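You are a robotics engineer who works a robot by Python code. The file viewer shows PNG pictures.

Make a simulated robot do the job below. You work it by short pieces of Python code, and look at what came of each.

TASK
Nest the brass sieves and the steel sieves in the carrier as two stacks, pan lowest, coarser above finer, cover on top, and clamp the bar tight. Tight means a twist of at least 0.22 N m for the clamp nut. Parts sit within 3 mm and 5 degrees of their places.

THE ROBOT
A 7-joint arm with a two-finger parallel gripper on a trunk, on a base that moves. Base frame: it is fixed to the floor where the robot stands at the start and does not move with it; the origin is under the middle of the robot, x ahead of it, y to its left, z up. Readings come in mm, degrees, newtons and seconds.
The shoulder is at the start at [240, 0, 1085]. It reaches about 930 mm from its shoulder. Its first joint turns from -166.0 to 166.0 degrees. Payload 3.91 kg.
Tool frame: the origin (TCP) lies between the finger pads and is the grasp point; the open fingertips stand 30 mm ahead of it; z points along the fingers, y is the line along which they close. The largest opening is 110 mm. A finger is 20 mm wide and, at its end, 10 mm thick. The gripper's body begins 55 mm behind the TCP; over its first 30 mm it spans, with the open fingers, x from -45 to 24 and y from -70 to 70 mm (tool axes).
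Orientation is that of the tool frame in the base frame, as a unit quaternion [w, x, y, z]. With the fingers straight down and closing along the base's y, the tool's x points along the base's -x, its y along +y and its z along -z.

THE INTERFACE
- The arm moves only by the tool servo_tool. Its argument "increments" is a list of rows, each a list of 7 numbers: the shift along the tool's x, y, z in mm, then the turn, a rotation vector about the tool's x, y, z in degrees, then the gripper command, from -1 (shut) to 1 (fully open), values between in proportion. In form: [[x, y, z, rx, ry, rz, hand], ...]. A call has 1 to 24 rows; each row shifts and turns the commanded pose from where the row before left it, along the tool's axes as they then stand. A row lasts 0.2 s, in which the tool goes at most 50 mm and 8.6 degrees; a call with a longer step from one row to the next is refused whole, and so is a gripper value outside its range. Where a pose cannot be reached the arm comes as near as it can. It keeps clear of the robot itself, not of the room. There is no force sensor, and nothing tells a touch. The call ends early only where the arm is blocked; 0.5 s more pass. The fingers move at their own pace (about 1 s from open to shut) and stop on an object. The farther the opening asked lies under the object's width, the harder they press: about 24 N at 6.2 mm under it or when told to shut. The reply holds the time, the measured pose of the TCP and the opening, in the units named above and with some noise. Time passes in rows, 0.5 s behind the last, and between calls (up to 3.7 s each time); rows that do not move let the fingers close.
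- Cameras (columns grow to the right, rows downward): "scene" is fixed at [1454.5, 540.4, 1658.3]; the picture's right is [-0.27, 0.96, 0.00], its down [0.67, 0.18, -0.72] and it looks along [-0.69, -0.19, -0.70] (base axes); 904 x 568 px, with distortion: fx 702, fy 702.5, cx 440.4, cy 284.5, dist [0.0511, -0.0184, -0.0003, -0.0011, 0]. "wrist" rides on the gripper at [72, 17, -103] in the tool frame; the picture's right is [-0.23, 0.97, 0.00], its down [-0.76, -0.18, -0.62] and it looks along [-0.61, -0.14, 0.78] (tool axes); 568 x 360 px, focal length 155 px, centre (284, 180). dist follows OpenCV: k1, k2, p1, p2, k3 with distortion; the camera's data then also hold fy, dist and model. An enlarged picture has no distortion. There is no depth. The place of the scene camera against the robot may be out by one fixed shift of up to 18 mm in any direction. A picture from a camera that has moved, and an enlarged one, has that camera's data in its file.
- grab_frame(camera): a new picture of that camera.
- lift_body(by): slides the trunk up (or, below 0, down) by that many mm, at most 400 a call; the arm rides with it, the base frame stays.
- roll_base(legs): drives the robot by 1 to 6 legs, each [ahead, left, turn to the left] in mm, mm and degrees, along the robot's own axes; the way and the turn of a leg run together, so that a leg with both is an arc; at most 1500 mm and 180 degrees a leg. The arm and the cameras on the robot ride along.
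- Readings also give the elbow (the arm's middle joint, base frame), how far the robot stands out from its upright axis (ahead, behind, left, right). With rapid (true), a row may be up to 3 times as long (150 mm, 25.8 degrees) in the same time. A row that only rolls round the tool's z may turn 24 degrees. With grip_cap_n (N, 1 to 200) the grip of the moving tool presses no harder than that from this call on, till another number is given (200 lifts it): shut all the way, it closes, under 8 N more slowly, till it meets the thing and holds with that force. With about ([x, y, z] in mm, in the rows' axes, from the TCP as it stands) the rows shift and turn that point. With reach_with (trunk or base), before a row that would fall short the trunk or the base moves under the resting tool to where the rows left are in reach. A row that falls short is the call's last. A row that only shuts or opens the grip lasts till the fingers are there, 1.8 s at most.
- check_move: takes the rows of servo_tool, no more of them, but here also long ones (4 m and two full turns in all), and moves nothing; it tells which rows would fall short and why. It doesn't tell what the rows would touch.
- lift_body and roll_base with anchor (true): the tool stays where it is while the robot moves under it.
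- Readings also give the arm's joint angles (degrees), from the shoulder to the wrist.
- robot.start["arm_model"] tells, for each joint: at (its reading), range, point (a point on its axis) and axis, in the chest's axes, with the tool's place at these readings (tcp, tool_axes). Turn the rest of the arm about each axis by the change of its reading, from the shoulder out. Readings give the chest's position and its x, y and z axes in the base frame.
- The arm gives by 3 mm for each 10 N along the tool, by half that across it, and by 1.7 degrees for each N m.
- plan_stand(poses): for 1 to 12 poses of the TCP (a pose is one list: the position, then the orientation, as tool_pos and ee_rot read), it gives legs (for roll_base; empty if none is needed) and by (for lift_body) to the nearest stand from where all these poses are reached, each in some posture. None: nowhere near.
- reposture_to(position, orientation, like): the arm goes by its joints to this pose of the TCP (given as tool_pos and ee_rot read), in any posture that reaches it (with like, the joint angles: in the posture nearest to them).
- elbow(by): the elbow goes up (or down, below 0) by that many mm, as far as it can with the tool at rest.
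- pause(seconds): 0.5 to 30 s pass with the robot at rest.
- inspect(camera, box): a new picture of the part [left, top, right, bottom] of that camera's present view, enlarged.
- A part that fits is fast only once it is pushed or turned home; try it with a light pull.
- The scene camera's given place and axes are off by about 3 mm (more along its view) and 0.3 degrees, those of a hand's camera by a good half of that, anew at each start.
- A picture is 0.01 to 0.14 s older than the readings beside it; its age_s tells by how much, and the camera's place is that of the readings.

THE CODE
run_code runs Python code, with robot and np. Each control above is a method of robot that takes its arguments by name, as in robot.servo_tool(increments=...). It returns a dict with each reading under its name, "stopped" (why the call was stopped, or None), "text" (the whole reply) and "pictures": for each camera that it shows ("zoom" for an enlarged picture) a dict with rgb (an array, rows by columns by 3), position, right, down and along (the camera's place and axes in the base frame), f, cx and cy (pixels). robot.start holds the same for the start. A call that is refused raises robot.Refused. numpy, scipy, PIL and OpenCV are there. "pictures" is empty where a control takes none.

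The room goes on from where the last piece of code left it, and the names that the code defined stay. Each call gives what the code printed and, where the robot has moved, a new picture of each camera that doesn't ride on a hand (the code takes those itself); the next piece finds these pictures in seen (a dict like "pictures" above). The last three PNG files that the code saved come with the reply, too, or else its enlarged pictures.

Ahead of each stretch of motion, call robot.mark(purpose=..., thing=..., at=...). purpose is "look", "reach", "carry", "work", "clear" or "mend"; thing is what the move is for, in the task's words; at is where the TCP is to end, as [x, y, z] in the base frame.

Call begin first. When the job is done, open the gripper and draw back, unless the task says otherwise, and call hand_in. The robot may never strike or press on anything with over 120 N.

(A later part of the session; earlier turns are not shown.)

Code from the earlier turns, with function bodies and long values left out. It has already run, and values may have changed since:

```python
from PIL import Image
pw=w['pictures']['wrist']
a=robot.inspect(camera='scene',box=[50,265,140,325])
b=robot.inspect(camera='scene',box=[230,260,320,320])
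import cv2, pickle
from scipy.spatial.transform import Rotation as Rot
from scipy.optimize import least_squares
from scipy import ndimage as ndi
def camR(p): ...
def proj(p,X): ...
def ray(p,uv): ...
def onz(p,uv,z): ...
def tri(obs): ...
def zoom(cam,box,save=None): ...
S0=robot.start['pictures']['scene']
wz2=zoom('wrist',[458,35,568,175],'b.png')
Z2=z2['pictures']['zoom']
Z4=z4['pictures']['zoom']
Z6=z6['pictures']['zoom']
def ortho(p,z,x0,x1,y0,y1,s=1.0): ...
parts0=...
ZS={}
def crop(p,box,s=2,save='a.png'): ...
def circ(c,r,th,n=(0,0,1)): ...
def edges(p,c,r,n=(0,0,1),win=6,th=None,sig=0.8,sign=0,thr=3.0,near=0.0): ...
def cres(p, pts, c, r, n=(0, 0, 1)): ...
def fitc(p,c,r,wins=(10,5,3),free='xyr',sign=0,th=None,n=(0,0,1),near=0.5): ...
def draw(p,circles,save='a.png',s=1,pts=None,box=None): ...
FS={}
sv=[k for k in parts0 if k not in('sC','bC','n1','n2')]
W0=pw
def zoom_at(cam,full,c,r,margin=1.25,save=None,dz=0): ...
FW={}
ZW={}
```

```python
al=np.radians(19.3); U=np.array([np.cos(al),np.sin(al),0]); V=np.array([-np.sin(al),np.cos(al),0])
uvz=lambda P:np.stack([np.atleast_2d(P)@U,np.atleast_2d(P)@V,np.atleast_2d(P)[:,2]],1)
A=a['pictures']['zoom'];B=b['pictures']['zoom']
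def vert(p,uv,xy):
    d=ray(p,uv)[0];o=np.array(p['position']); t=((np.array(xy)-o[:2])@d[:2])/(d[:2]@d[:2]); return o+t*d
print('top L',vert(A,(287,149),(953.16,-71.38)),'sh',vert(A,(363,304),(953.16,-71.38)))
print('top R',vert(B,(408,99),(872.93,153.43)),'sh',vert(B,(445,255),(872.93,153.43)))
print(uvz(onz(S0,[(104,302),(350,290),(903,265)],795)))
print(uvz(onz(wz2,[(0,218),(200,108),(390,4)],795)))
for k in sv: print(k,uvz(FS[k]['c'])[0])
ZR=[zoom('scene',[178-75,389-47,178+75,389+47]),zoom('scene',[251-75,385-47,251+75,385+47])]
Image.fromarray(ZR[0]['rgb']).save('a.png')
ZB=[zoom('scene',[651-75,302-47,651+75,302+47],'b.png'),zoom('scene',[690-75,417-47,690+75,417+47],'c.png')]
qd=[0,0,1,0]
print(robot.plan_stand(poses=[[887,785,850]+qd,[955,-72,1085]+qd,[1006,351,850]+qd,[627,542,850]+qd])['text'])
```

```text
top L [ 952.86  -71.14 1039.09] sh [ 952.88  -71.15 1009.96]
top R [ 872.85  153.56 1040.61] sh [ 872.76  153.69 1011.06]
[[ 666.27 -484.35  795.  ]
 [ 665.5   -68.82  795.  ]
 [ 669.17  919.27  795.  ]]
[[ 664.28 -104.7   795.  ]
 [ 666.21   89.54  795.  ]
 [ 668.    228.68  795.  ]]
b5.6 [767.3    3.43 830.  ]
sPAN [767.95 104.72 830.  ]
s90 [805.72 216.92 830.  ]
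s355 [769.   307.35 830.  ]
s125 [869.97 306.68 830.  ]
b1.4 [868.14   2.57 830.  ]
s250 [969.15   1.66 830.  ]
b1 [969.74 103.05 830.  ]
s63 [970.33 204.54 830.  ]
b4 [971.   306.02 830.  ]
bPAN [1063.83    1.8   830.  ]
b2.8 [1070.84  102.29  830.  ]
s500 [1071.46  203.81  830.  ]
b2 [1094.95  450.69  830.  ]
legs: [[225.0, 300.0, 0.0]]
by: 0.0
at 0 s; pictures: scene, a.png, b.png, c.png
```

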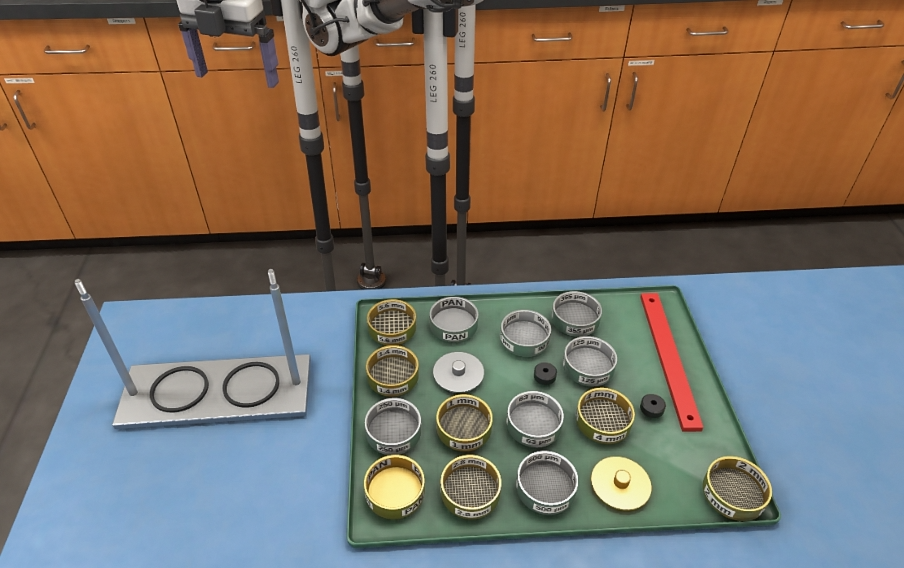

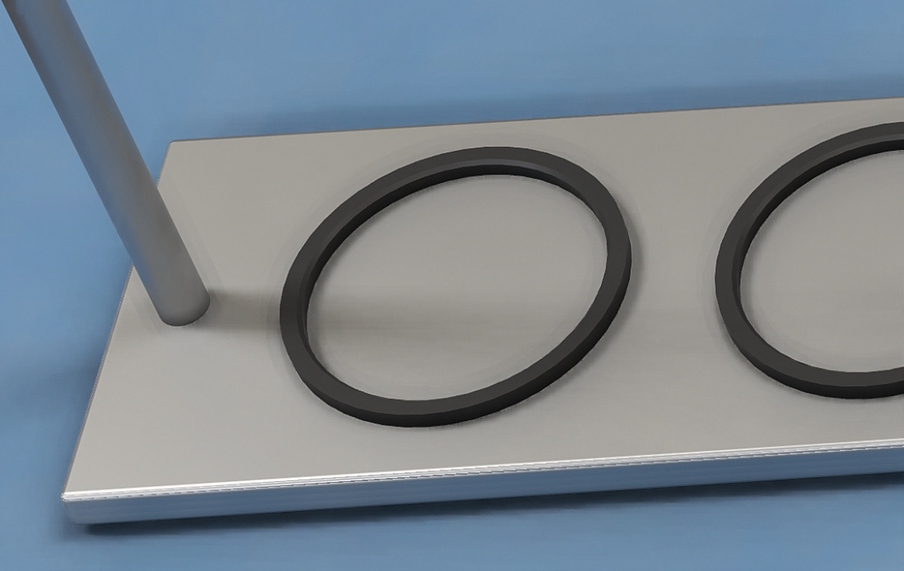

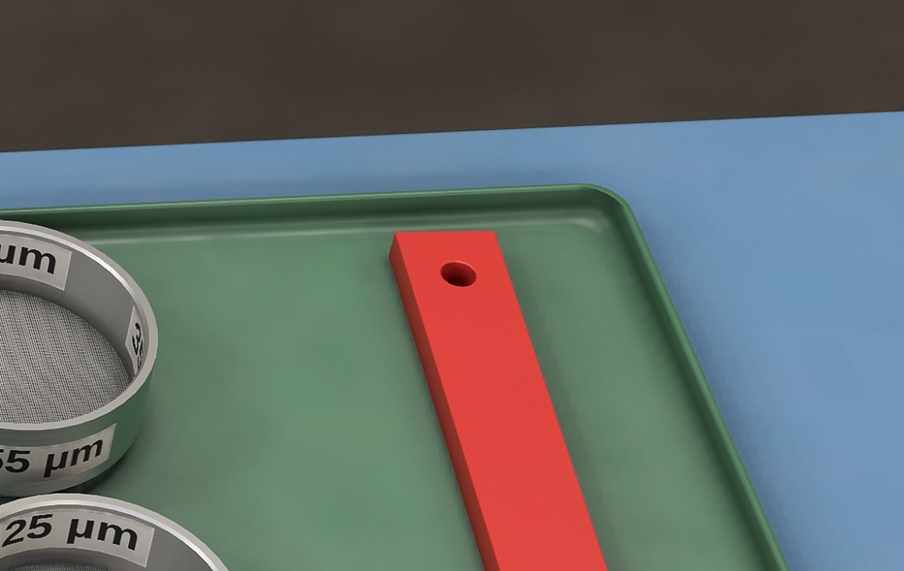

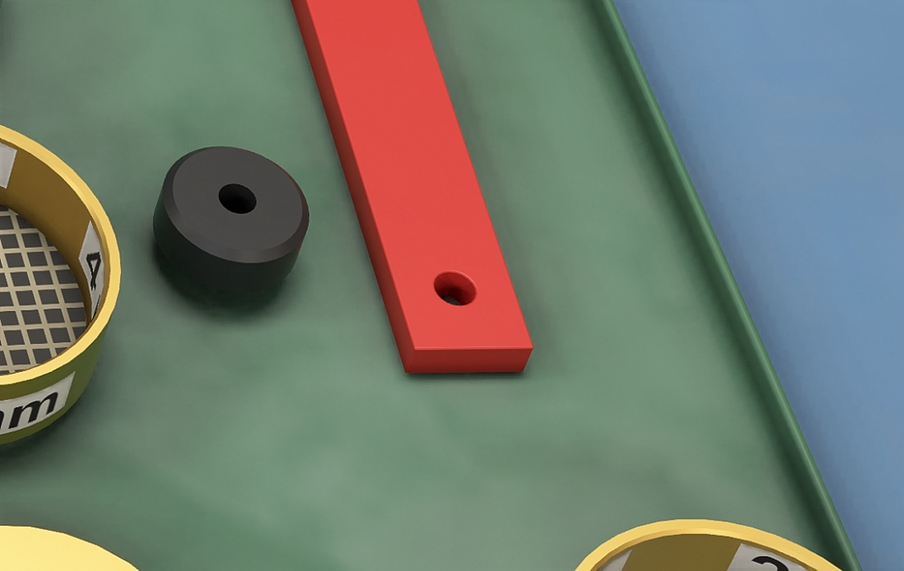

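```python
OBS=[]  # (view id, camera, picture-without-rgb, name, pts)
def slim(p): return {k:v for k,v in p.items() if k!='rgb'}
for k in sv: OBS.append((0,'scene',slim(ZS[k]),k,FS[k]['pts']))
for k in FW: OBS.append((1,'wrist',slim(ZW[k]),k,FW[k]['pts']))
def show(r):
    print({k:r[k] for k in ('stopped','t','tool_pos','ee_rot','width','joint angles','elbow','robot x, y, heading','chest position') if k in r})
tgt=285*U+85*V; th_=np.radians(19.2)
M=np.array([[np.sin(th_)/th_,-(1-np.cos(th_))/th_],[(1-np.cos(th_))/th_,np.sin(th_)/th_]])
al_=np.linalg.solve(M,tgt[:2]); print(tgt,al_)
end=tgt+553*U-40*V+[0,0,1216]
robot.mark(purpose='reach',thing='sieves on the tray',at=[float(x) for x in end])
r=robot.lift_body(by=70); show(r)
r=robot.roll_base(legs=[[float(al_[0]),float(al_[1]),19.2]]); show(r); print(r['text'])
W1=robot.grab_frame(camera='wrist')['pictures']['wrist']
Image.fromarray(W1['rgb']).resize((1136,720),Image.LANCZOS).save('a.png')
```

```text
[240.89 174.42   0.  ] [267.86 132.42]
{'stopped': None, 't': 1.4, 'tool_pos': [553.7, -39.9, 1216.2], 'ee_rot': [0.0, 0.0, 1.0, -0.001], 'width': 110.2, 'joint angles': [-65.1, 116.0, 56.7, 121.3, 50.0, 101.2, 111.8], 'elbow': [399.7, 274.3, 1327.4], 'robot x, y, heading': [-0.5, 1.0, 0.1], 'chest position': [141.2, -0.5, 1153.6]}
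{'stopped': None, 't': 3.8, 'tool_pos': [780.7, 306.1, 1216.5], 'ee_rot': [-0.001, -0.158, 0.988, 0.0], 'width': 110.2, 'joint angles': [-65.1, 116.0, 56.7, 121.3, 50.0, 101.2, 111.8], 'elbow': [536.4, 553.8, 1329.3], 'robot x, y, heading': [239.4, 173.4, 18.1], 'chest position': [374.4, 216.1, 1153.4]}
t: 3.8
tool_pos: [780.7, 306.1, 1216.5]
ee_rot: [-0.001, -0.158, 0.988, 0.0]
width: 110.2
joint angles: [-65.1, 116.0, 56.7, 121.3, 50.0, 101.2, 111.8]
elbow: [536.4, 553.8, 1329.3]
trunk travel left (down, up): [-669.0, 13.0]
robot x, y, heading: [239.4, 173.4, 18.1]
stands out: [602.0, 340.0, 340.0, 340.0]
chest position: [374.4, 216.1, 1153.4]
chest axes: [[0.9504, 0.311, -0.0006], [-0.311, 0.9504, -0.0003], [0.0005, 0.0005, 1.0]]
at 4 s; pictures: scene, a.png
```

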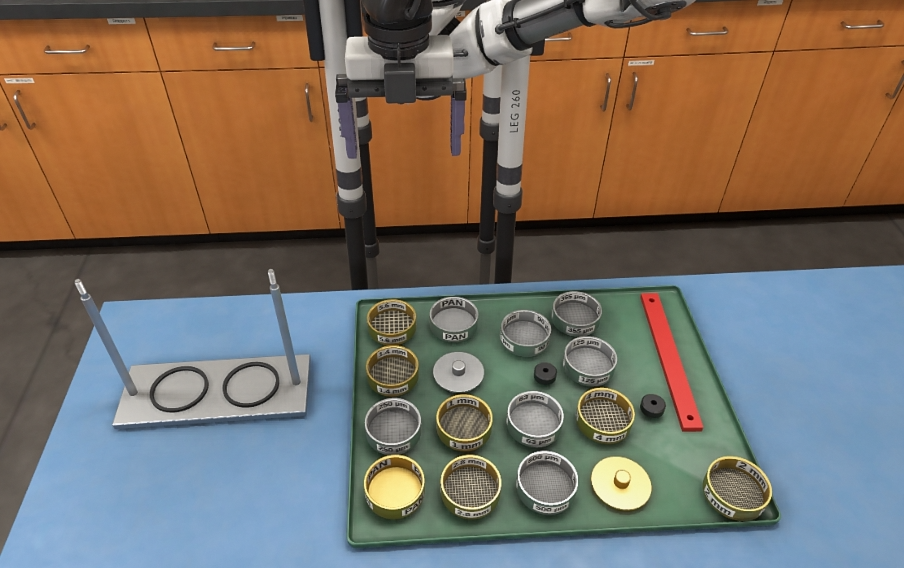

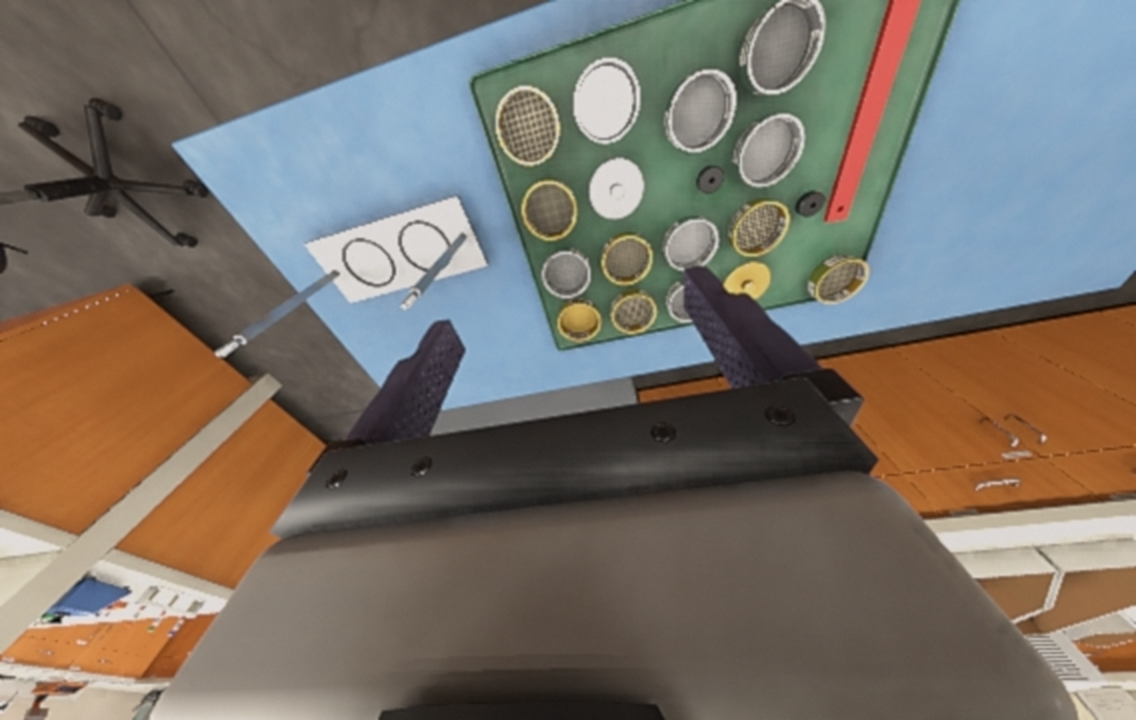

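```python
FW1={};ZW1={}
for k in sv:
    if k in('s500',): continue
    c=FS[k]['c']+[5,-3,0]
    p=zoom_at('wrist',W1,c,39.5); ZW1[k]=p
    f=fitc(p,c,39.45,wins=(20,12,6,3),sign=-1,free='xy')
    f=fitc(p,f['c'],39.45,wins=(4,3),sign=-1,free='xyr'); FW1[k]=f
    print(k,f['c'],f['c']-FS[k]['c'],round(f['r'],2),f['N'],round(f['rms'],2))
g=zoom('scene',[320,0,490,170],'a.png')
G1=g
draw(ZW1['sPAN'],[(FW1['sPAN']['c'],FW1['sPAN']['r'])],'b.png',2)
draw(ZW1['b2'],[(FW1['b2']['c'],FW1['b2']['r'])],'c.png',2)
```

```text
b5.6 [724.86 250.41 830.  ] [ 1.81 -6.43  0.  ] 39.58 180 0.1
sPAN [692.17 346.21 830.  ] [ 1.98 -6.44  0.  ] 39.56 180 0.11
s90 [691.23 464.54 830.  ] [ 2.48 -6.5   0.  ] 39.5 180 0.1
s355 [626.84 537.57 830.  ] [ 2.64 -6.67  0.  ] 39.45 150 0.1
s125 [722.48 570.16 830.  ] [ 2.77 -6.82  0.  ] 39.47 180 0.09
b1.4 [820.67 283.08 830.  ] [ 2.17 -6.27  0.  ] 39.57 180 0.09
s250 [916.42 315.77 830.  ] [ 2.28 -6.12  0.  ] 39.57 180 0.09
b1 [883.62 411.54 830.  ] [ 2.44 -6.23  0.  ] 39.54 180 0.11
s63 [850.86 507.18 830.  ] [ 2.66 -6.57  0.  ] 39.52 158 0.09
b4 [818.16 602.74 830.  ] [ 2.88 -7.02  0.  ] 39.47 180 0.09
bPAN [1005.86  347.28  830.  ] [ 2.41 -6.03  0.  ] 39.59 180 0.08
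b2.8 [979.38 444.19 830.  ] [ 2.53 -6.28  0.  ] 39.56 180 0.14
b2 [887.52 778.86 830.  ] [ 3.07 -8.4   0.  ] 39.39 180 0.15
at 4 s; pictures: a.png, b.png, c.png
```

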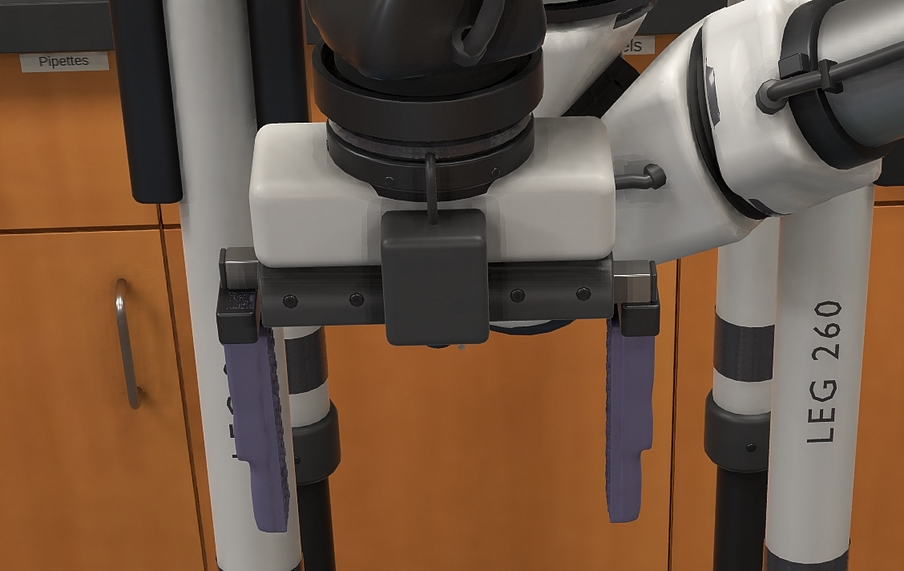

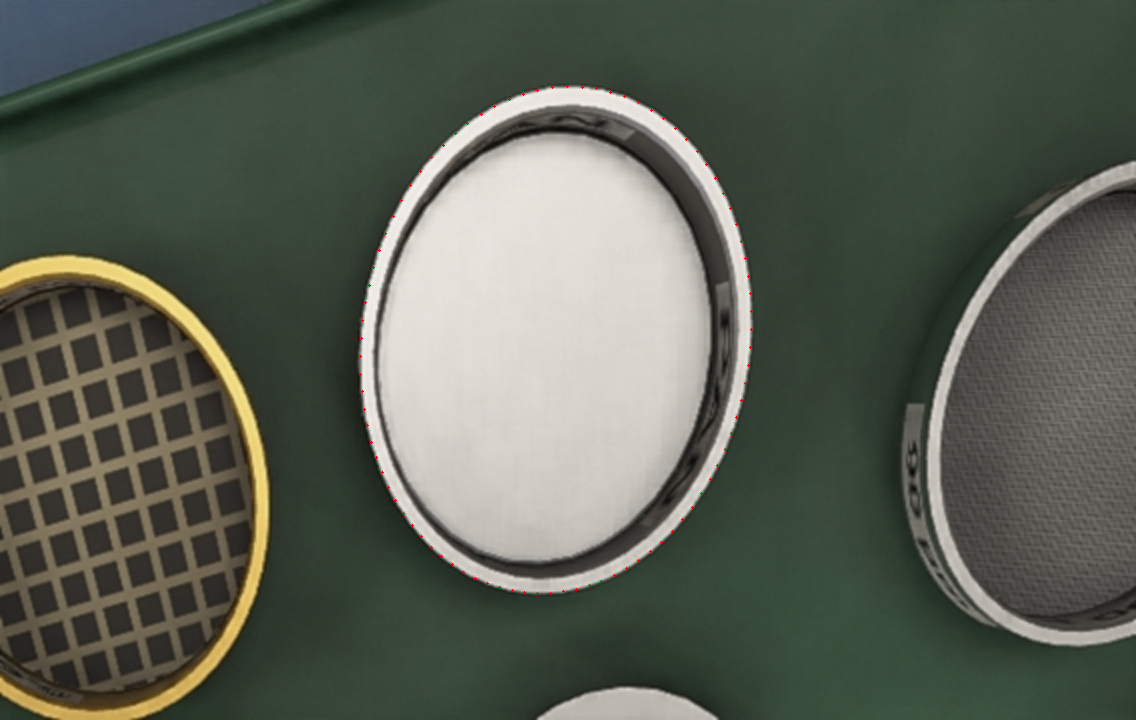

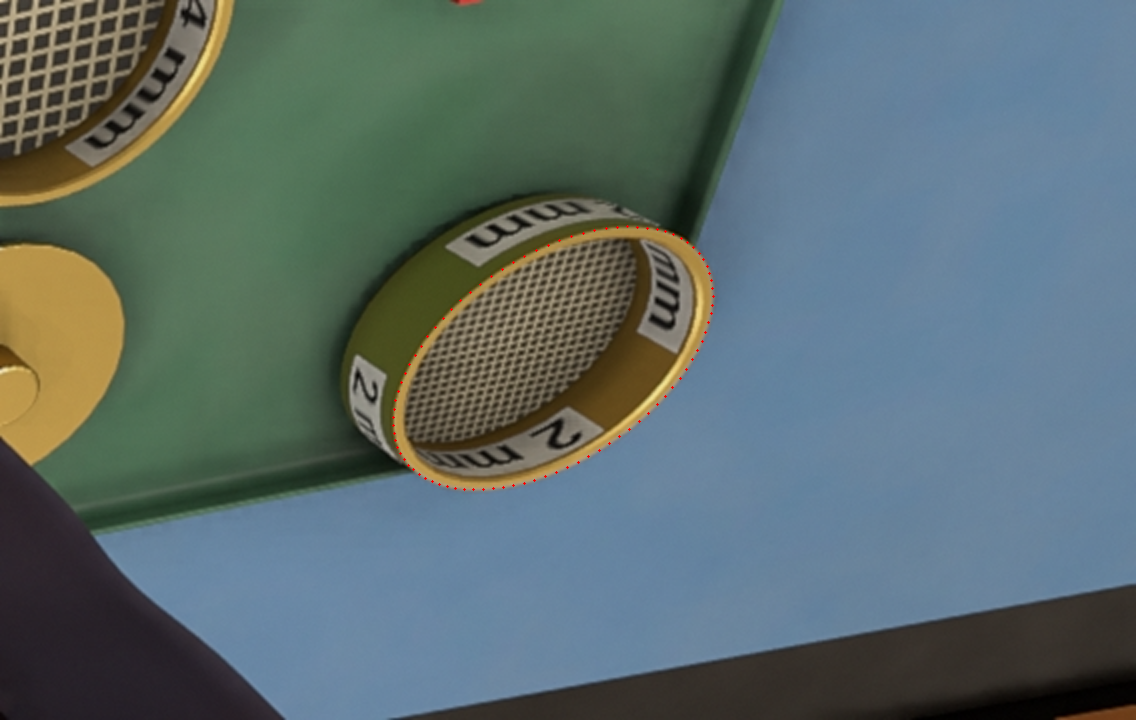

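```python
for k in FW1: OBS.append((2,'wrist',slim(ZW1[k]),k,FW1[k]['pts']))
def corr(p,dt,dr,local):
    q=dict(p); R=camR(p)
    if local:
        q['position']=np.array(p['position'])+dt@R; R2=Rot.from_rotvec(np.radians(dr)).as_matrix()@R
    else:
        q['position']=np.array(p['position'])+dt; R2=R@Rot.from_rotvec(np.radians(dr)).as_matrix().T
    q['right'],q['down'],q['along']=R2; return q
def bundle(OBS,extra=None,verbose=True,sv_t=0.3,sv_r=0.06):
    views=sorted({o[0] for o in OBS if o[1]=='wrist'}); nv=len(views)
    def un(x):
        return dict(st=x[0:3],sr=x[3:6],wt=x[6:9],wr=x[9:12],z=830+x[12],r=39.5+x[13],dr=x[14:16],
            xy={k:FS[k]['c'][:2]+x[16+2*i:18+2*i] for i,k in enumerate(sv)},
            v={v:x[16+2*len(sv)+6*i:22+2*len(sv)+6*i] for i,v in enumerate(views)})
    def res(x):
        m=un(x); out=[]
        for v,cam,p,k,pts in OBS:
            if cam=='scene': q=corr(p,m['st'],m['sr'],False)
            else: q=corr(corr(p,m['wt'],m['wr'],True),m['v'][v][:3],m['v'][v][3:],False)
            e=cres(q,pts[::4],np.r_[m['xy'][k],m['z']],m['r']); out.append((e-m['dr'][int(cam=='wrist')])/0.3)
        out+= [m['st']/10,m['sr']/0.3,m['wt']/1.2,m['wr']/0.15,m['dr']/0.3]
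        for v in views: out+=[m['v'][v][:3]/sv_t,m['v'][v][3:]/sv_r]
        if extra: out.append(extra(m))
        return np.concatenate(out)
    s=least_squares(res,np.zeros(16+2*len(sv)+6*nv),loss='soft_l1',f_scale=2); m=un(s.x)
    sd=np.sqrt(np.diag(np.linalg.inv(s.jac.T@s.jac)))
    if verbose:
        print('rms',np.sqrt((s.fun**2).mean())); 
        for k in('st','sr','wt','wr','z','r','dr'): print(k,np.round(m[k],3))
        print('sd',sd[:18]); print({v:np.round(m['v'][v],2).tolist() for v in views})
    return m
CAL=bundle(OBS)
def SC(p): return corr(p,CAL['st'],CAL['sr'],False)
def WC(p): return corr(p,CAL['wt'],CAL['wr'],True)
def pose(r):
    w,x,y,z=r['ee_rot']; return np.array(r['tool_pos'],float),Rot.from_quat([x,y,z,w]).as_matrix()
P1,R1=pose(r)
pts=[P1+R1@np.array([sx*10,sy*yy,30]) for sx in(-1,1) for sy in(-1,1) for yy in(55,65)]
draw(G1,[],'a.png',2,pts=proj(SC(G1),pts),box=(200,300,700,571))
P0,R0=pose(robot.start)
G0=zoom('scene',[165,0,315,100])
print(proj(SC(G0),[P0+R0@np.array(q) for q in [(-10,55,30),(-10,65,30),(-10,-55,30),(10,-55,30)]]))
print(WC(W1)['position'],R1.T@(W1['position']-P1),R0.T@(W0['position']-P0))
wz=zoom('wrist',[170,120,420,240]); 
draw(wz,[],'b.png',2,pts=proj(WC(wz),pts))
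```

```text
rms 0.4263895281930753
st [-3.06 -1.66 -6.06]
sr [-0.24  0.19  0.2 ]
wt [-0.43 -0.3  -0.35]
wr [ 0.02 -0.21  0.08]
z 834.829
r 39.092
dr [-0.07 -0.25]
sd [2.08 1.92 1.35 0.01 0.01 0.07 1.16 1.18 1.2  0.04 0.06 0.07 1.4  0.06 0.06 0.03 1.25 1.21]
{1: [-0.08, 0.11, -0.33, -0.02, 0.01, 0.04], 2: [0.08, -0.1, 0.33, 0.04, -0.01, -0.01]}
[[614.12 497.62]
 [648.11 502.49]
 [248.16 445.13]
 [284.01 411.7 ]]
[ 704.98  299.83 1319.88] [  73.56   18.01 -103.15] [  71.3    15.99 -103.93]
at 4 s; pictures: a.png, b.png
```

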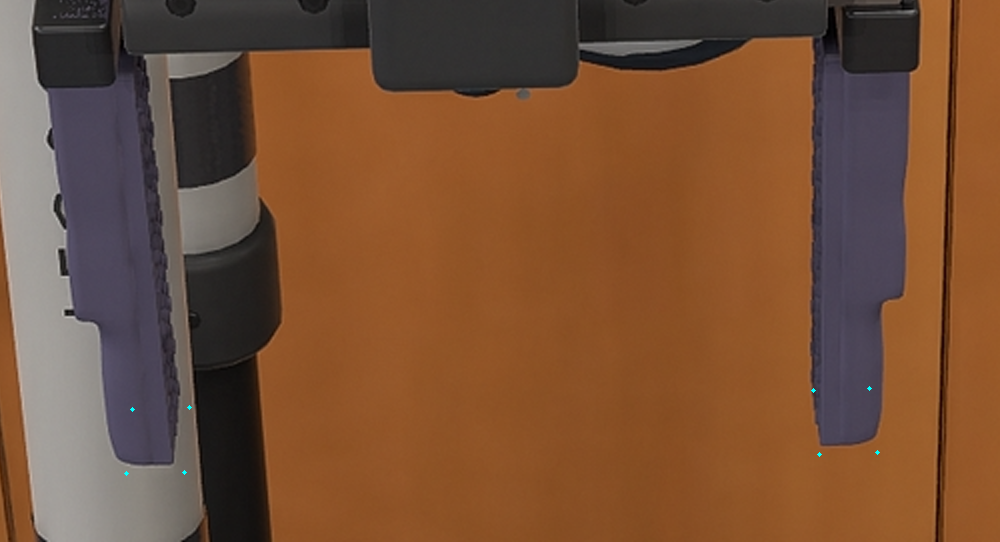

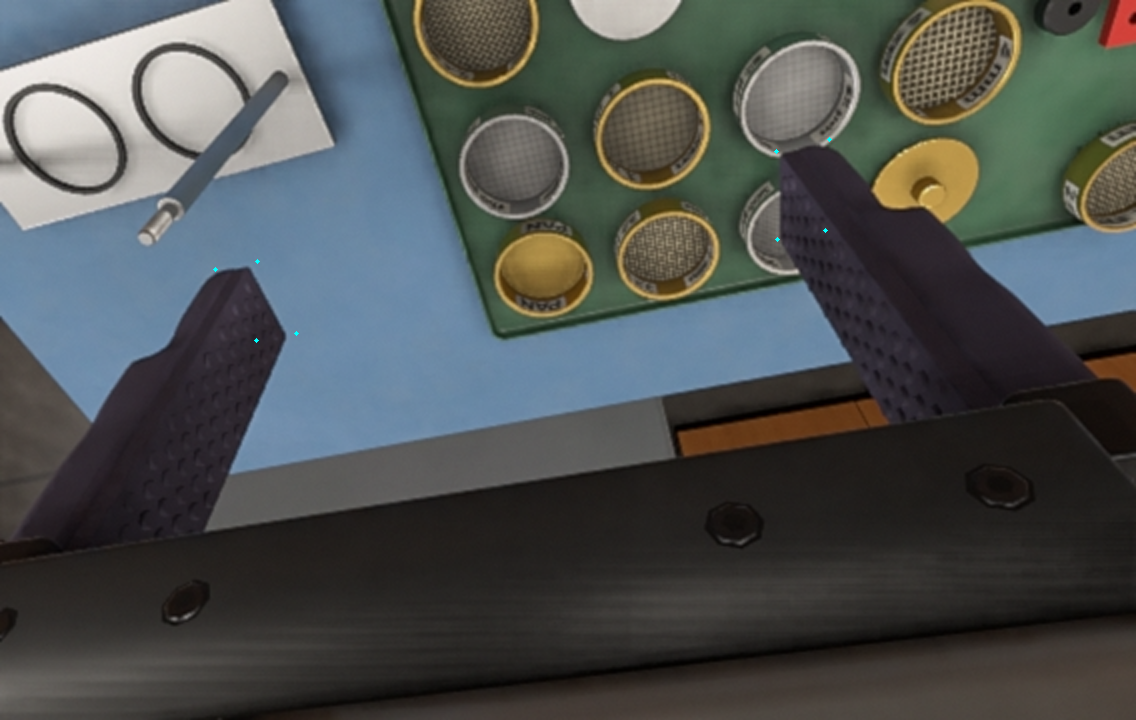

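```python
for i in range(3):
    g=robot.grab_frame(camera='wrist'); print(g['text']); print(list(g.keys())); p=g['pictures']['wrist']; print(p['position'],np.round(camR(p),4).tolist())
print(W1['position'],np.round(camR(W1),4).tolist())
for k in ZW1: print(k,ZW1[k]['position'],ZW1[k]['along'].tolist())
c=robot.check_move(increments=[[0,0,0,0,0,0,1]]); print(c['text']); print(c.keys())
print((camR(W1)@R1).round(4).tolist(),(camR(W0)@R0).round(4).tolist())
```

```text
taken
['stopped', 'text', 'taken', 'pictures']
[ 705.4  300.3 1319.8] [[-0.0878, 0.9961, -0.0003], [0.7791, 0.0689, 0.6231], [0.6207, 0.0545, -0.7822]]
taken
['stopped', 'text', 'taken', 'pictures']
[ 705.4  300.3 1319.8] [[-0.0878, 0.9961, -0.0003], [0.7791, 0.0689, 0.6231], [0.6207, 0.0545, -0.7822]]
taken
['stopped', 'text', 'taken', 'pictures']
[ 705.4  300.3 1319.8] [[-0.0878, 0.9961, -0.0003], [0.7791, 0.0689, 0.6231], [0.6207, 0.0545, -0.7822]]
[ 705.4  300.3 1319.8] [[-0.0878, 0.9961, -0.0003], [0.7791, 0.0689, 0.6231], [0.6207, 0.0545, -0.7822]]
b5.6 [ 705.4  300.3 1319.8] [0.6207, 0.0545, -0.7822]
sPAN [ 705.4  300.3 1319.8] [0.6207, 0.0545, -0.7822]
s90 [ 705.4  300.3 1319.8] [0.6207, 0.0545, -0.7822]
s355 [ 705.4  300.3 1319.8] [0.6207, 0.0545, -0.7822]
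s125 [ 705.4  300.3 1319.8] [0.6207, 0.0545, -0.7822]
b1.4 [ 705.4  300.3 1319.8] [0.6207, 0.0545, -0.7822]
s250 [ 705.4  300.3 1319.8] [0.6207, 0.0545, -0.7822]
b1 [ 705.4  300.3 1319.8] [0.6207, 0.0545, -0.7822]
s63 [ 705.4  300.3 1319.8] [0.6207, 0.0545, -0.7822]
b4 [ 705.4  300.3 1319.8] [0.6207, 0.0545, -0.7822]
bPAN [ 705.4  300.3 1319.8] [0.6207, 0.0545, -0.7822]
b2.8 [ 705.4  300.3 1319.8] [0.6207, 0.0545, -0.7822]
b2 [ 705.4  300.3 1319.8] [0.6207, 0.0545, -0.7822]
every row is in reach
dict_keys(['stopped', 'text', 'every row is in reach', 'pictures'])
[[-0.2272, 0.9738, 0.0002], [-0.7605, -0.1773, -0.6246], [-0.6083, -0.142, 0.7809]] [[-0.2271, 0.9739, -0.0026], [-0.7616, -0.1792, -0.6228], [-0.607, -0.1395, 0.7824]]
at 4 s; pictures: scene
```

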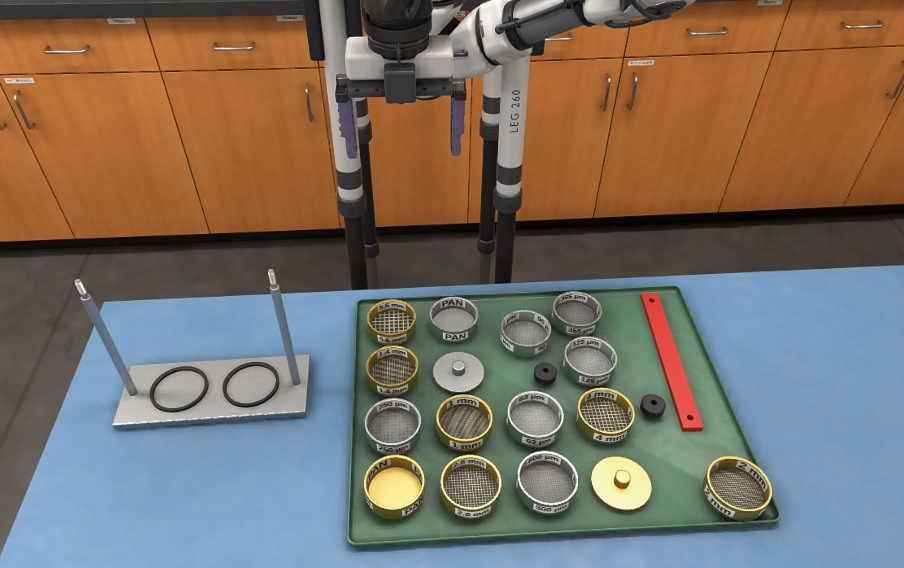

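```python
am=robot.start['arm_model']
Rt0=np.array(am['tool_axes']).T; Pt0=np.array(am['tcp'])+[140,0,1085]
Rm=camR(W0)@Rt0; tm=Rt0.T@(W0['position']-Pt0); print('mount',tm,np.round(Rm,4).tolist())
def toolpose(p):
    R=camR(p).T@Rm; return np.array(p['position'])-R@tm,R
print(toolpose(W1),P1)
def arc(p,c,side,half=80,n=90):
    d=np.array(p['position'])-c; a0=np.arctan2(d[1],d[0])+(0 if side=='near' else np.pi)
    if side=='all': return np.linspace(0,2*np.pi,2*n,endpoint=False)
    return a0+np.radians(np.linspace(-half,half,n))
def multifit(items,model,x0,wins=(8,4,3),prior=None,verbose=True):
    # items: (picture, circle name, side, sign[,half]); model(x)-> {name:(c,r[,n])}
    x=np.array(x0,float)
    for w in wins:
        m=model(x); E=[edges(it[0],*m[it[1]],win=w,th=arc(it[0],np.array(m[it[1]][0]),it[2],*(it[4:5])),sign=it[3],near=0.5) for it in items]
        def res(x):
            m=model(x); o=[cres(it[0],e,*m[it[1]]) for it,e in zip(items,E) if len(e)]
            if prior: o.append(prior(x))
            return np.concatenate(o)
        x=least_squares(res,x,loss='cauchy',f_scale=max(0.4,w/8)).x
    m=model(x); st=[]
    for it,e in zip(items,E):
        if len(e)==0: st.append((it[1],0,0,0)); continue
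        q=cres(it[0],e,*m[it[1]]); i=np.abs(q)<1; st.append((it[1],int(i.sum()),len(q),round(float(np.sqrt((q[i]**2).mean())),2) if i.any() else None))
    if verbose: print(x,st)
    return x
POS={k:np.r_[CAL['xy'][k],CAL['z']] for k in sv}
# sieve body height
for k in ['bPAN','s500','sPAN','b2.8','s90']:
    c=POS[k]; multifit([(SC(ZS[k]),'b','near',0,70)],lambda x:{'b':(c-[0,0,x[0]],CAL['r'])},[25],wins=(6,3))
# rings
RING=[];ZRW=[]
for i,uv in enumerate([(400,411),(619,398)]):
    c=onz(SC(Z6),uv,817)[0]; pw_=WC(zoom_at('wrist',W1,c,42)); ZRW.append(pw_); ps=SC(ZR[i])
    x=multifit([(ps,'t','far',1),(ps,'b','near',1),(pw_,'t','far',1),(pw_,'b','near',1)],
      lambda x:{'t':(x[:3],x[3]),'b':(x[:3]-[0,0,x[4]],x[3])},np.r_[c,41,4],wins=(14,8,4,3)); RING.append(x)
x=RING[0]
draw(SC(ZR[0]),[(x[:3],x[3]),(x[:3]-[0,0,x[4]],x[3]),(x[:3]-[0,0,x[4]],36.5)],'a.png',2,box=(250,120,670,450))
x=RING[1]
draw(ZRW[1],[(x[:3],x[3]),(x[:3]-[0,0,x[4]],x[3])],'b.png',2)
c=POS['sPAN']
draw(SC(ZS['sPAN']),[(c,CAL['r']),(c-[0,0,25],CAL['r']),(c-[0,0,30],35.5)],'c.png',3,box=(280,120,630,450))
```

```text
mount [  71.9    16.93 -103.49] [[-0.227, 0.9739, -0.0002], [-0.7616, -0.1777, -0.6233], [-0.607, -0.1413, 0.782]]
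(array([ 778.98,  306.56, 1216.29]), array([[-0.95, -0.31, -0.  ],
       [-0.31,  0.95, -0.  ],
       [ 0.  , -0.  , -1.  ]])) [ 780.7  306.1 1216.5]
[25.13] [('b', 79, 84, 0.12)]
[25.07] [('b', 90, 90, 0.14)]
[25.19] [('b', 90, 90, 0.12)]
[25.1] [('b', 90, 90, 0.13)]
[25.03] [('b', 90, 90, 0.12)]
[930.72 -10.85 818.58  41.02   5.12] [('t', 90, 90, 0.16), ('b', 90, 90, 0.18), ('t', 90, 90, 0.22), ('b', 90, 90, 0.29)]
[895.09  87.25 818.59  41.04   5.13] [('t', 90, 90, 0.15), ('b', 90, 90, 0.17), ('t', 72, 74, 0.27), ('b', 73, 76, 0.27)]
at 4 s; pictures: a.png, b.png, c.png
```

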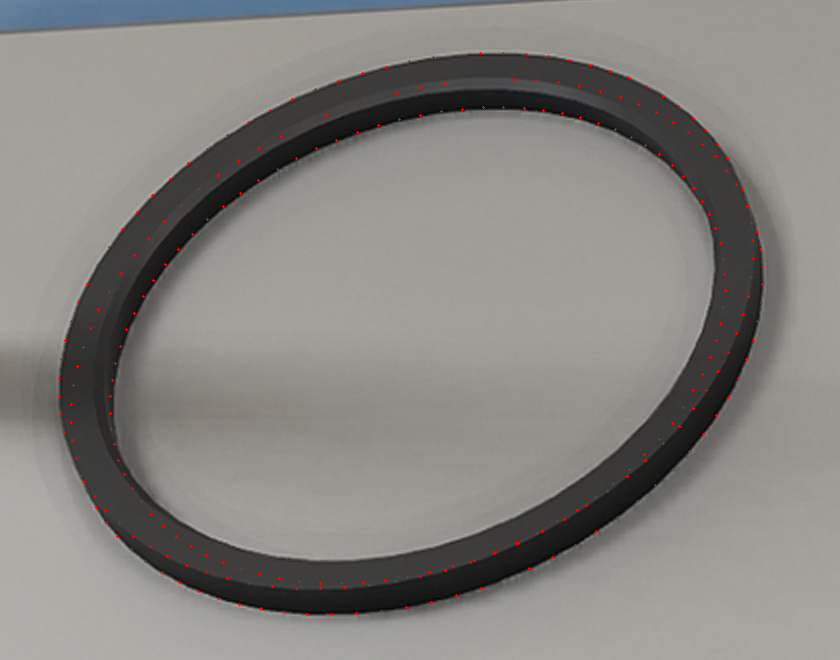

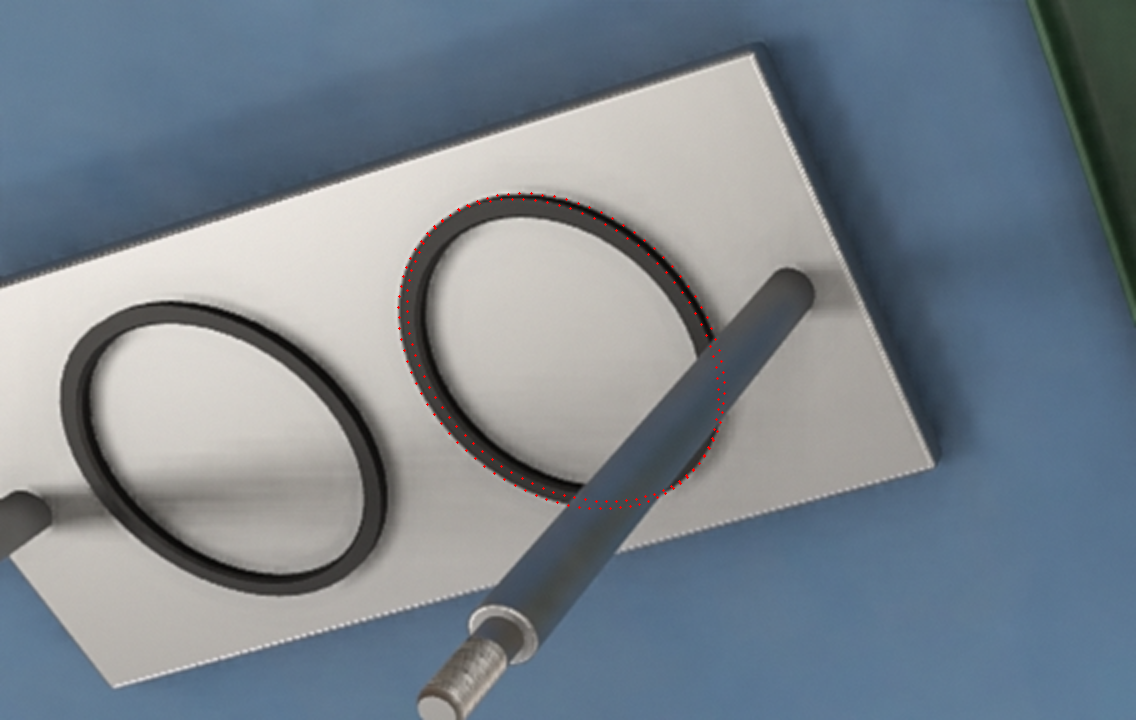

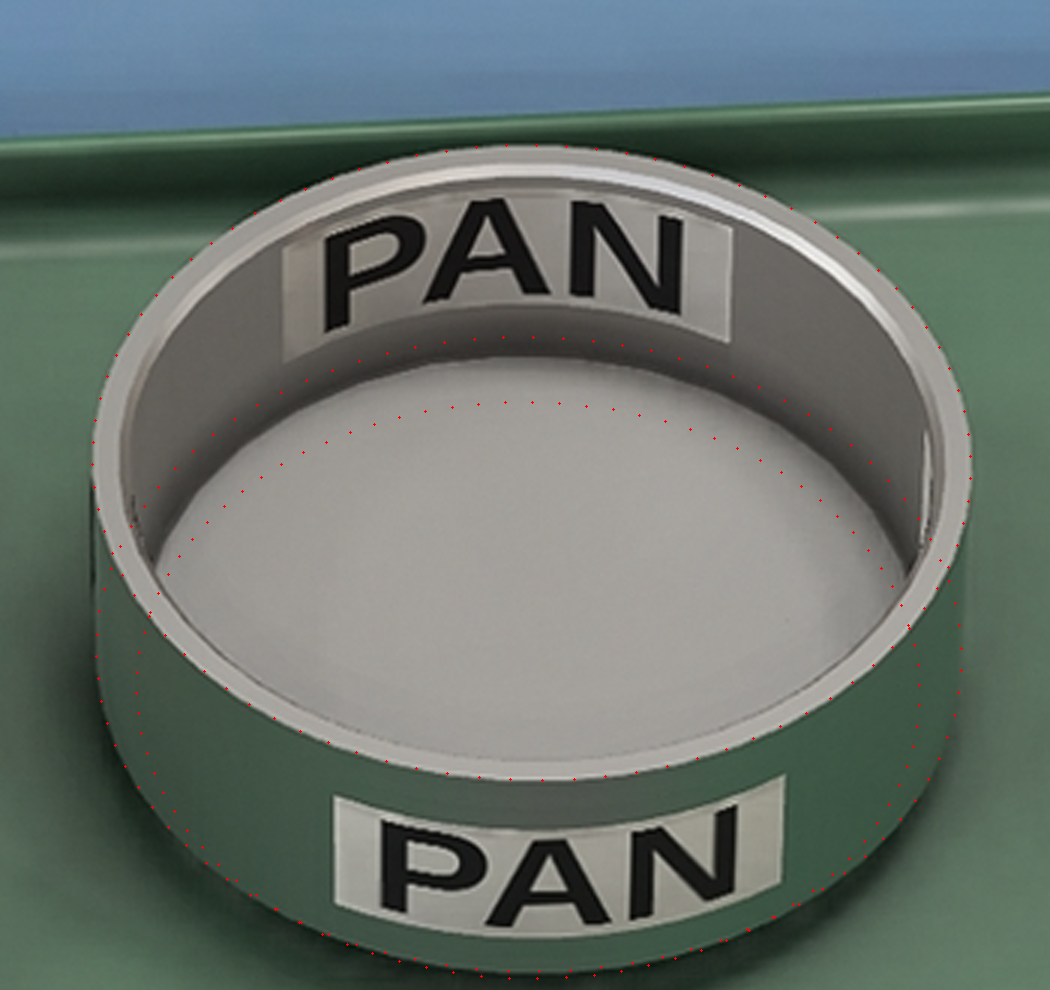

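```python
# covers
COV={}
for k in ['sC','bC']:
    c=onz(SC(S0),np.array(parts0[k])+[0,1],814)[0]; ps=SC(ZS[k]); pw_=WC(zoom_at('wrist',W1,c,42))
    x=multifit([(ps,'t','all',-1),(pw_,'t','all',-1)],lambda x:{'t':(x[:3],x[3])},np.r_[c,39],wins=(14,8,4,3)); COV[k]=x
    if k=='sC':
        c=x[:3]
        multifit([(ps,'b','near',0,60)],lambda x:{'b':(c-[0,0,x[0]],COV[k][3])},[3.5],wins=(3,2))
        kx=multifit([(ps,'t','far',0,80),(ps,'b','near',1,80)],lambda x:{'t':(c+[0,0,x[0]],x[1]),'b':(c,x[1])},[17,10],wins=(6,3,2))
        draw(ps,[(c,x[3]),(c+[0,0,kx[0]],kx[1]),(c,kx[1]),(c+[0,0,18],8)],'a.png',3,box=(280,120,630,450))
NUT={}
for k in ['n1','n2']:
    c=onz(SC(S0),parts0[k],824)[0]; ps=SC(ZS[k]); pw_=WC(zoom_at('wrist',W1,c,20))
    uvh={'n1':(Z2,(360,429)),'n2':(Z4,(703,89))}[k]; c=onz(SC(uvh[0]),uvh[1],825)[0]
    for zz in [0]:
        x=multifit([(ps,'h','all',1),(pw_,'h','all',1)],lambda x:{'h':(x[:3],x[3])},np.r_[c,4.3],wins=(10,6,3,2)); NUT[k]=x
    c=x[:3]
    y=multifit([(ps,'t','far',1,80),(ps,'b','near',1,80)],lambda x:{'t':(c-[0,0,x[0]],x[1]),'b':(c-[0,0,x[2]],x[1])},[2,17,16],wins=(8,4,2))
draw(ps,[(c,x[3]),(c-[0,0,y[0]],y[1]),(c-[0,0,y[2]],y[1])],'b.png',4,box=(340,180,570,400))
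draw(pw_,[(c,x[3]),(c-[0,0,y[0]],y[1]),(c-[0,0,y[2]],y[1])],'c.png',2)
```

```text
[786.61 379.08 812.24  38.96] [('t', 180, 180, 0.29), ('t', 180, 180, 0.29)]
[2.9] [('b', 90, 90, 0.22)]
[14.45  9.88] [('t', 90, 90, 0.23), ('b', 90, 90, 0.24)]
[910.64 634.46 811.88  38.92] [('t', 180, 180, 0.28), ('t', 116, 120, 0.43)]
[760.16 507.55 825.43   4.34] [('h', 180, 180, 0.12), ('h', 180, 180, 0.47)]
[ 2.07 17.05 14.06] [('t', 90, 90, 0.19), ('b', 52, 52, 0.16)]
[777.33 666.88 825.35   4.35] [('h', 180, 180, 0.11), ('h', 174, 180, 0.53)]
[ 1.88 16.96 19.43] [('t', 90, 90, 0.13), ('b', 32, 42, 0.49)]
at 4 s; pictures: a.png, b.png, c.png
```

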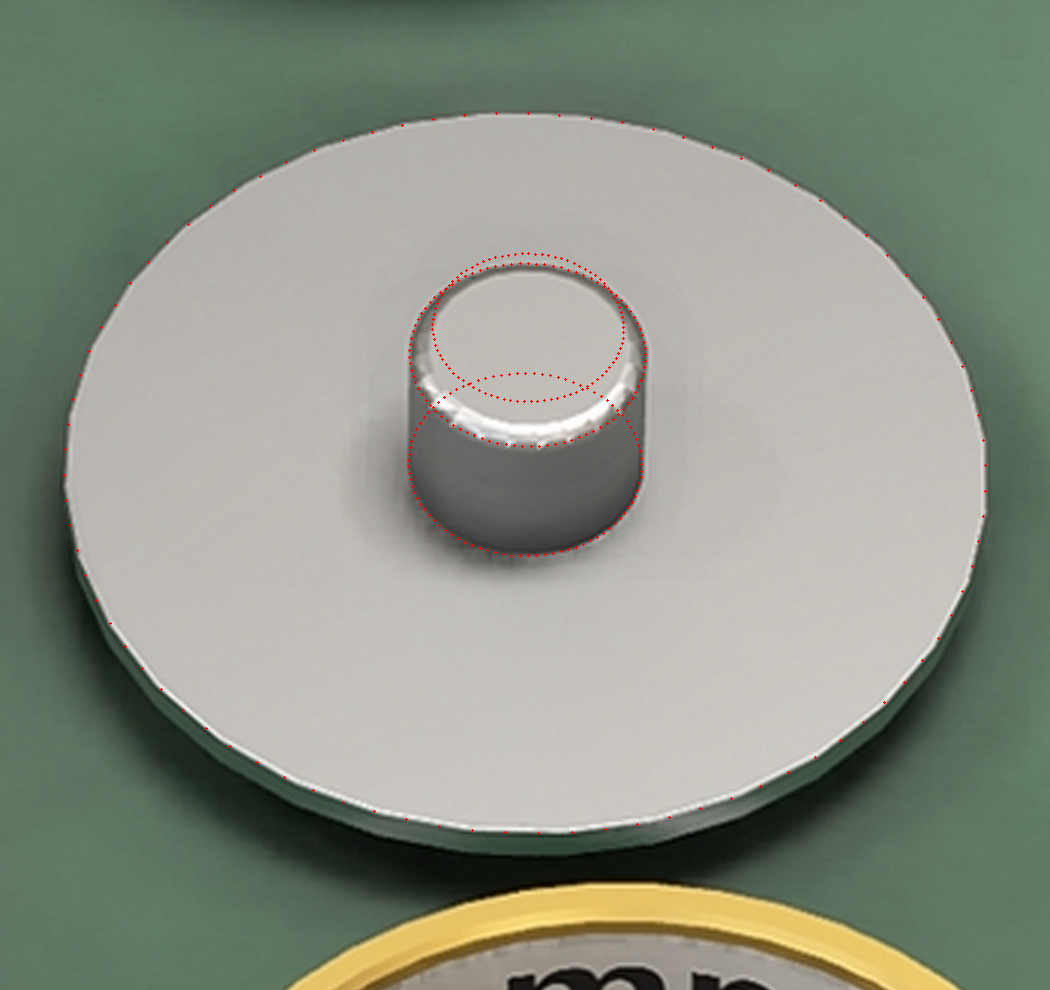

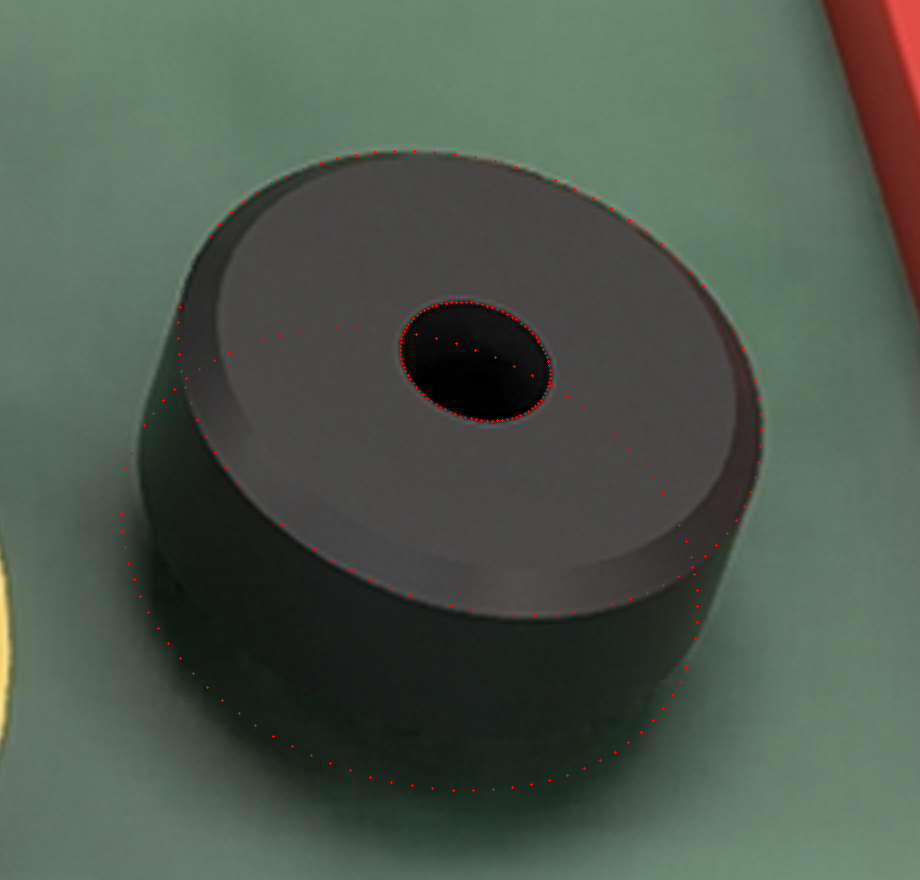

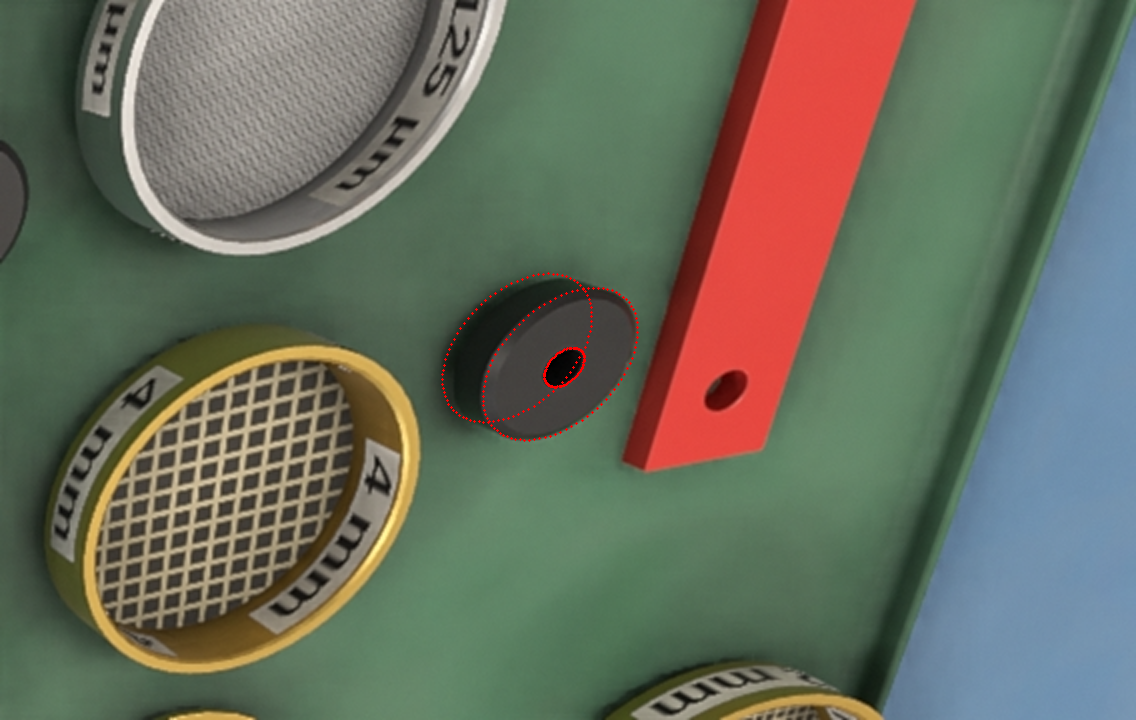

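```python
POST=[]
for p_,uv,uvs in [(A,(287,149),(363,304)),(B,(408,99),(445,255))]:
    ps=SC(p_); c=onz(ps,uv,1043)[0]; pw_=WC(zoom_at('wrist',W1,c-[0,0,12],10))
    Image.fromarray(pw_['rgb']).save('p%d.png'%len(POST)); POST.append((ps,pw_,uv,uvs,c)); print(proj(pw_,c))
draw(POST[0][1],[(POST[0][4],3)],'a.png',2);draw(POST[1][1],[(POST[1][4],3)],'b.png',2)
BARH=[]
for p_,uv in [(ZB[0],(458,273)),(ZB[1],(455,288))]:
    ps=SC(p_); c=onz(ps,uv,815)[0]; BARH.append(c); print(c,uvz(c))
print(np.linalg.norm(BARH[0]-BARH[1]))
ps=SC(ZB[1]); pw_=WC(zoom_at('wrist',W1,BARH[1],10))
x=multifit([(ps,'h','all',1),(pw_,'h','all',1)],lambda x:{'h':(x[:3],x[3])},np.r_[BARH[1],5.2],wins=(8,4,3,2))
draw(ps,[(x[:3],x[3])],'c.png',4,box=(370,240,560,390))
print(uvz(onz(ps,[(414,349),(532,348)],x[2])),vert(ps,(406,373),onz(ps,(414,349),x[2])[0][:2]))
print(uvz(onz(SC(ZB[0]),[(395,233),(495,232)],x[2])))
```

```text
[[252.53 198.44]]
[[267.5  199.99]]
[554.75 653.15 815.  ] [[739.44 433.09 815.  ]]
[781.73 719.61 815.  ] [[975.64 420.8  815.  ]]
236.5160014816113
[780.34 719.86 813.11   4.82] [('h', 180, 180, 0.13), ('h', 145, 180, 0.51)]
[[990.59 406.65 813.11]
 [992.16 434.22 813.11]] [800.61 711.53 803.65]
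[[720.91 420.87 813.11]
 [722.41 448.84 813.11]]
at 4 s; pictures: a.png, b.png, c.png
```

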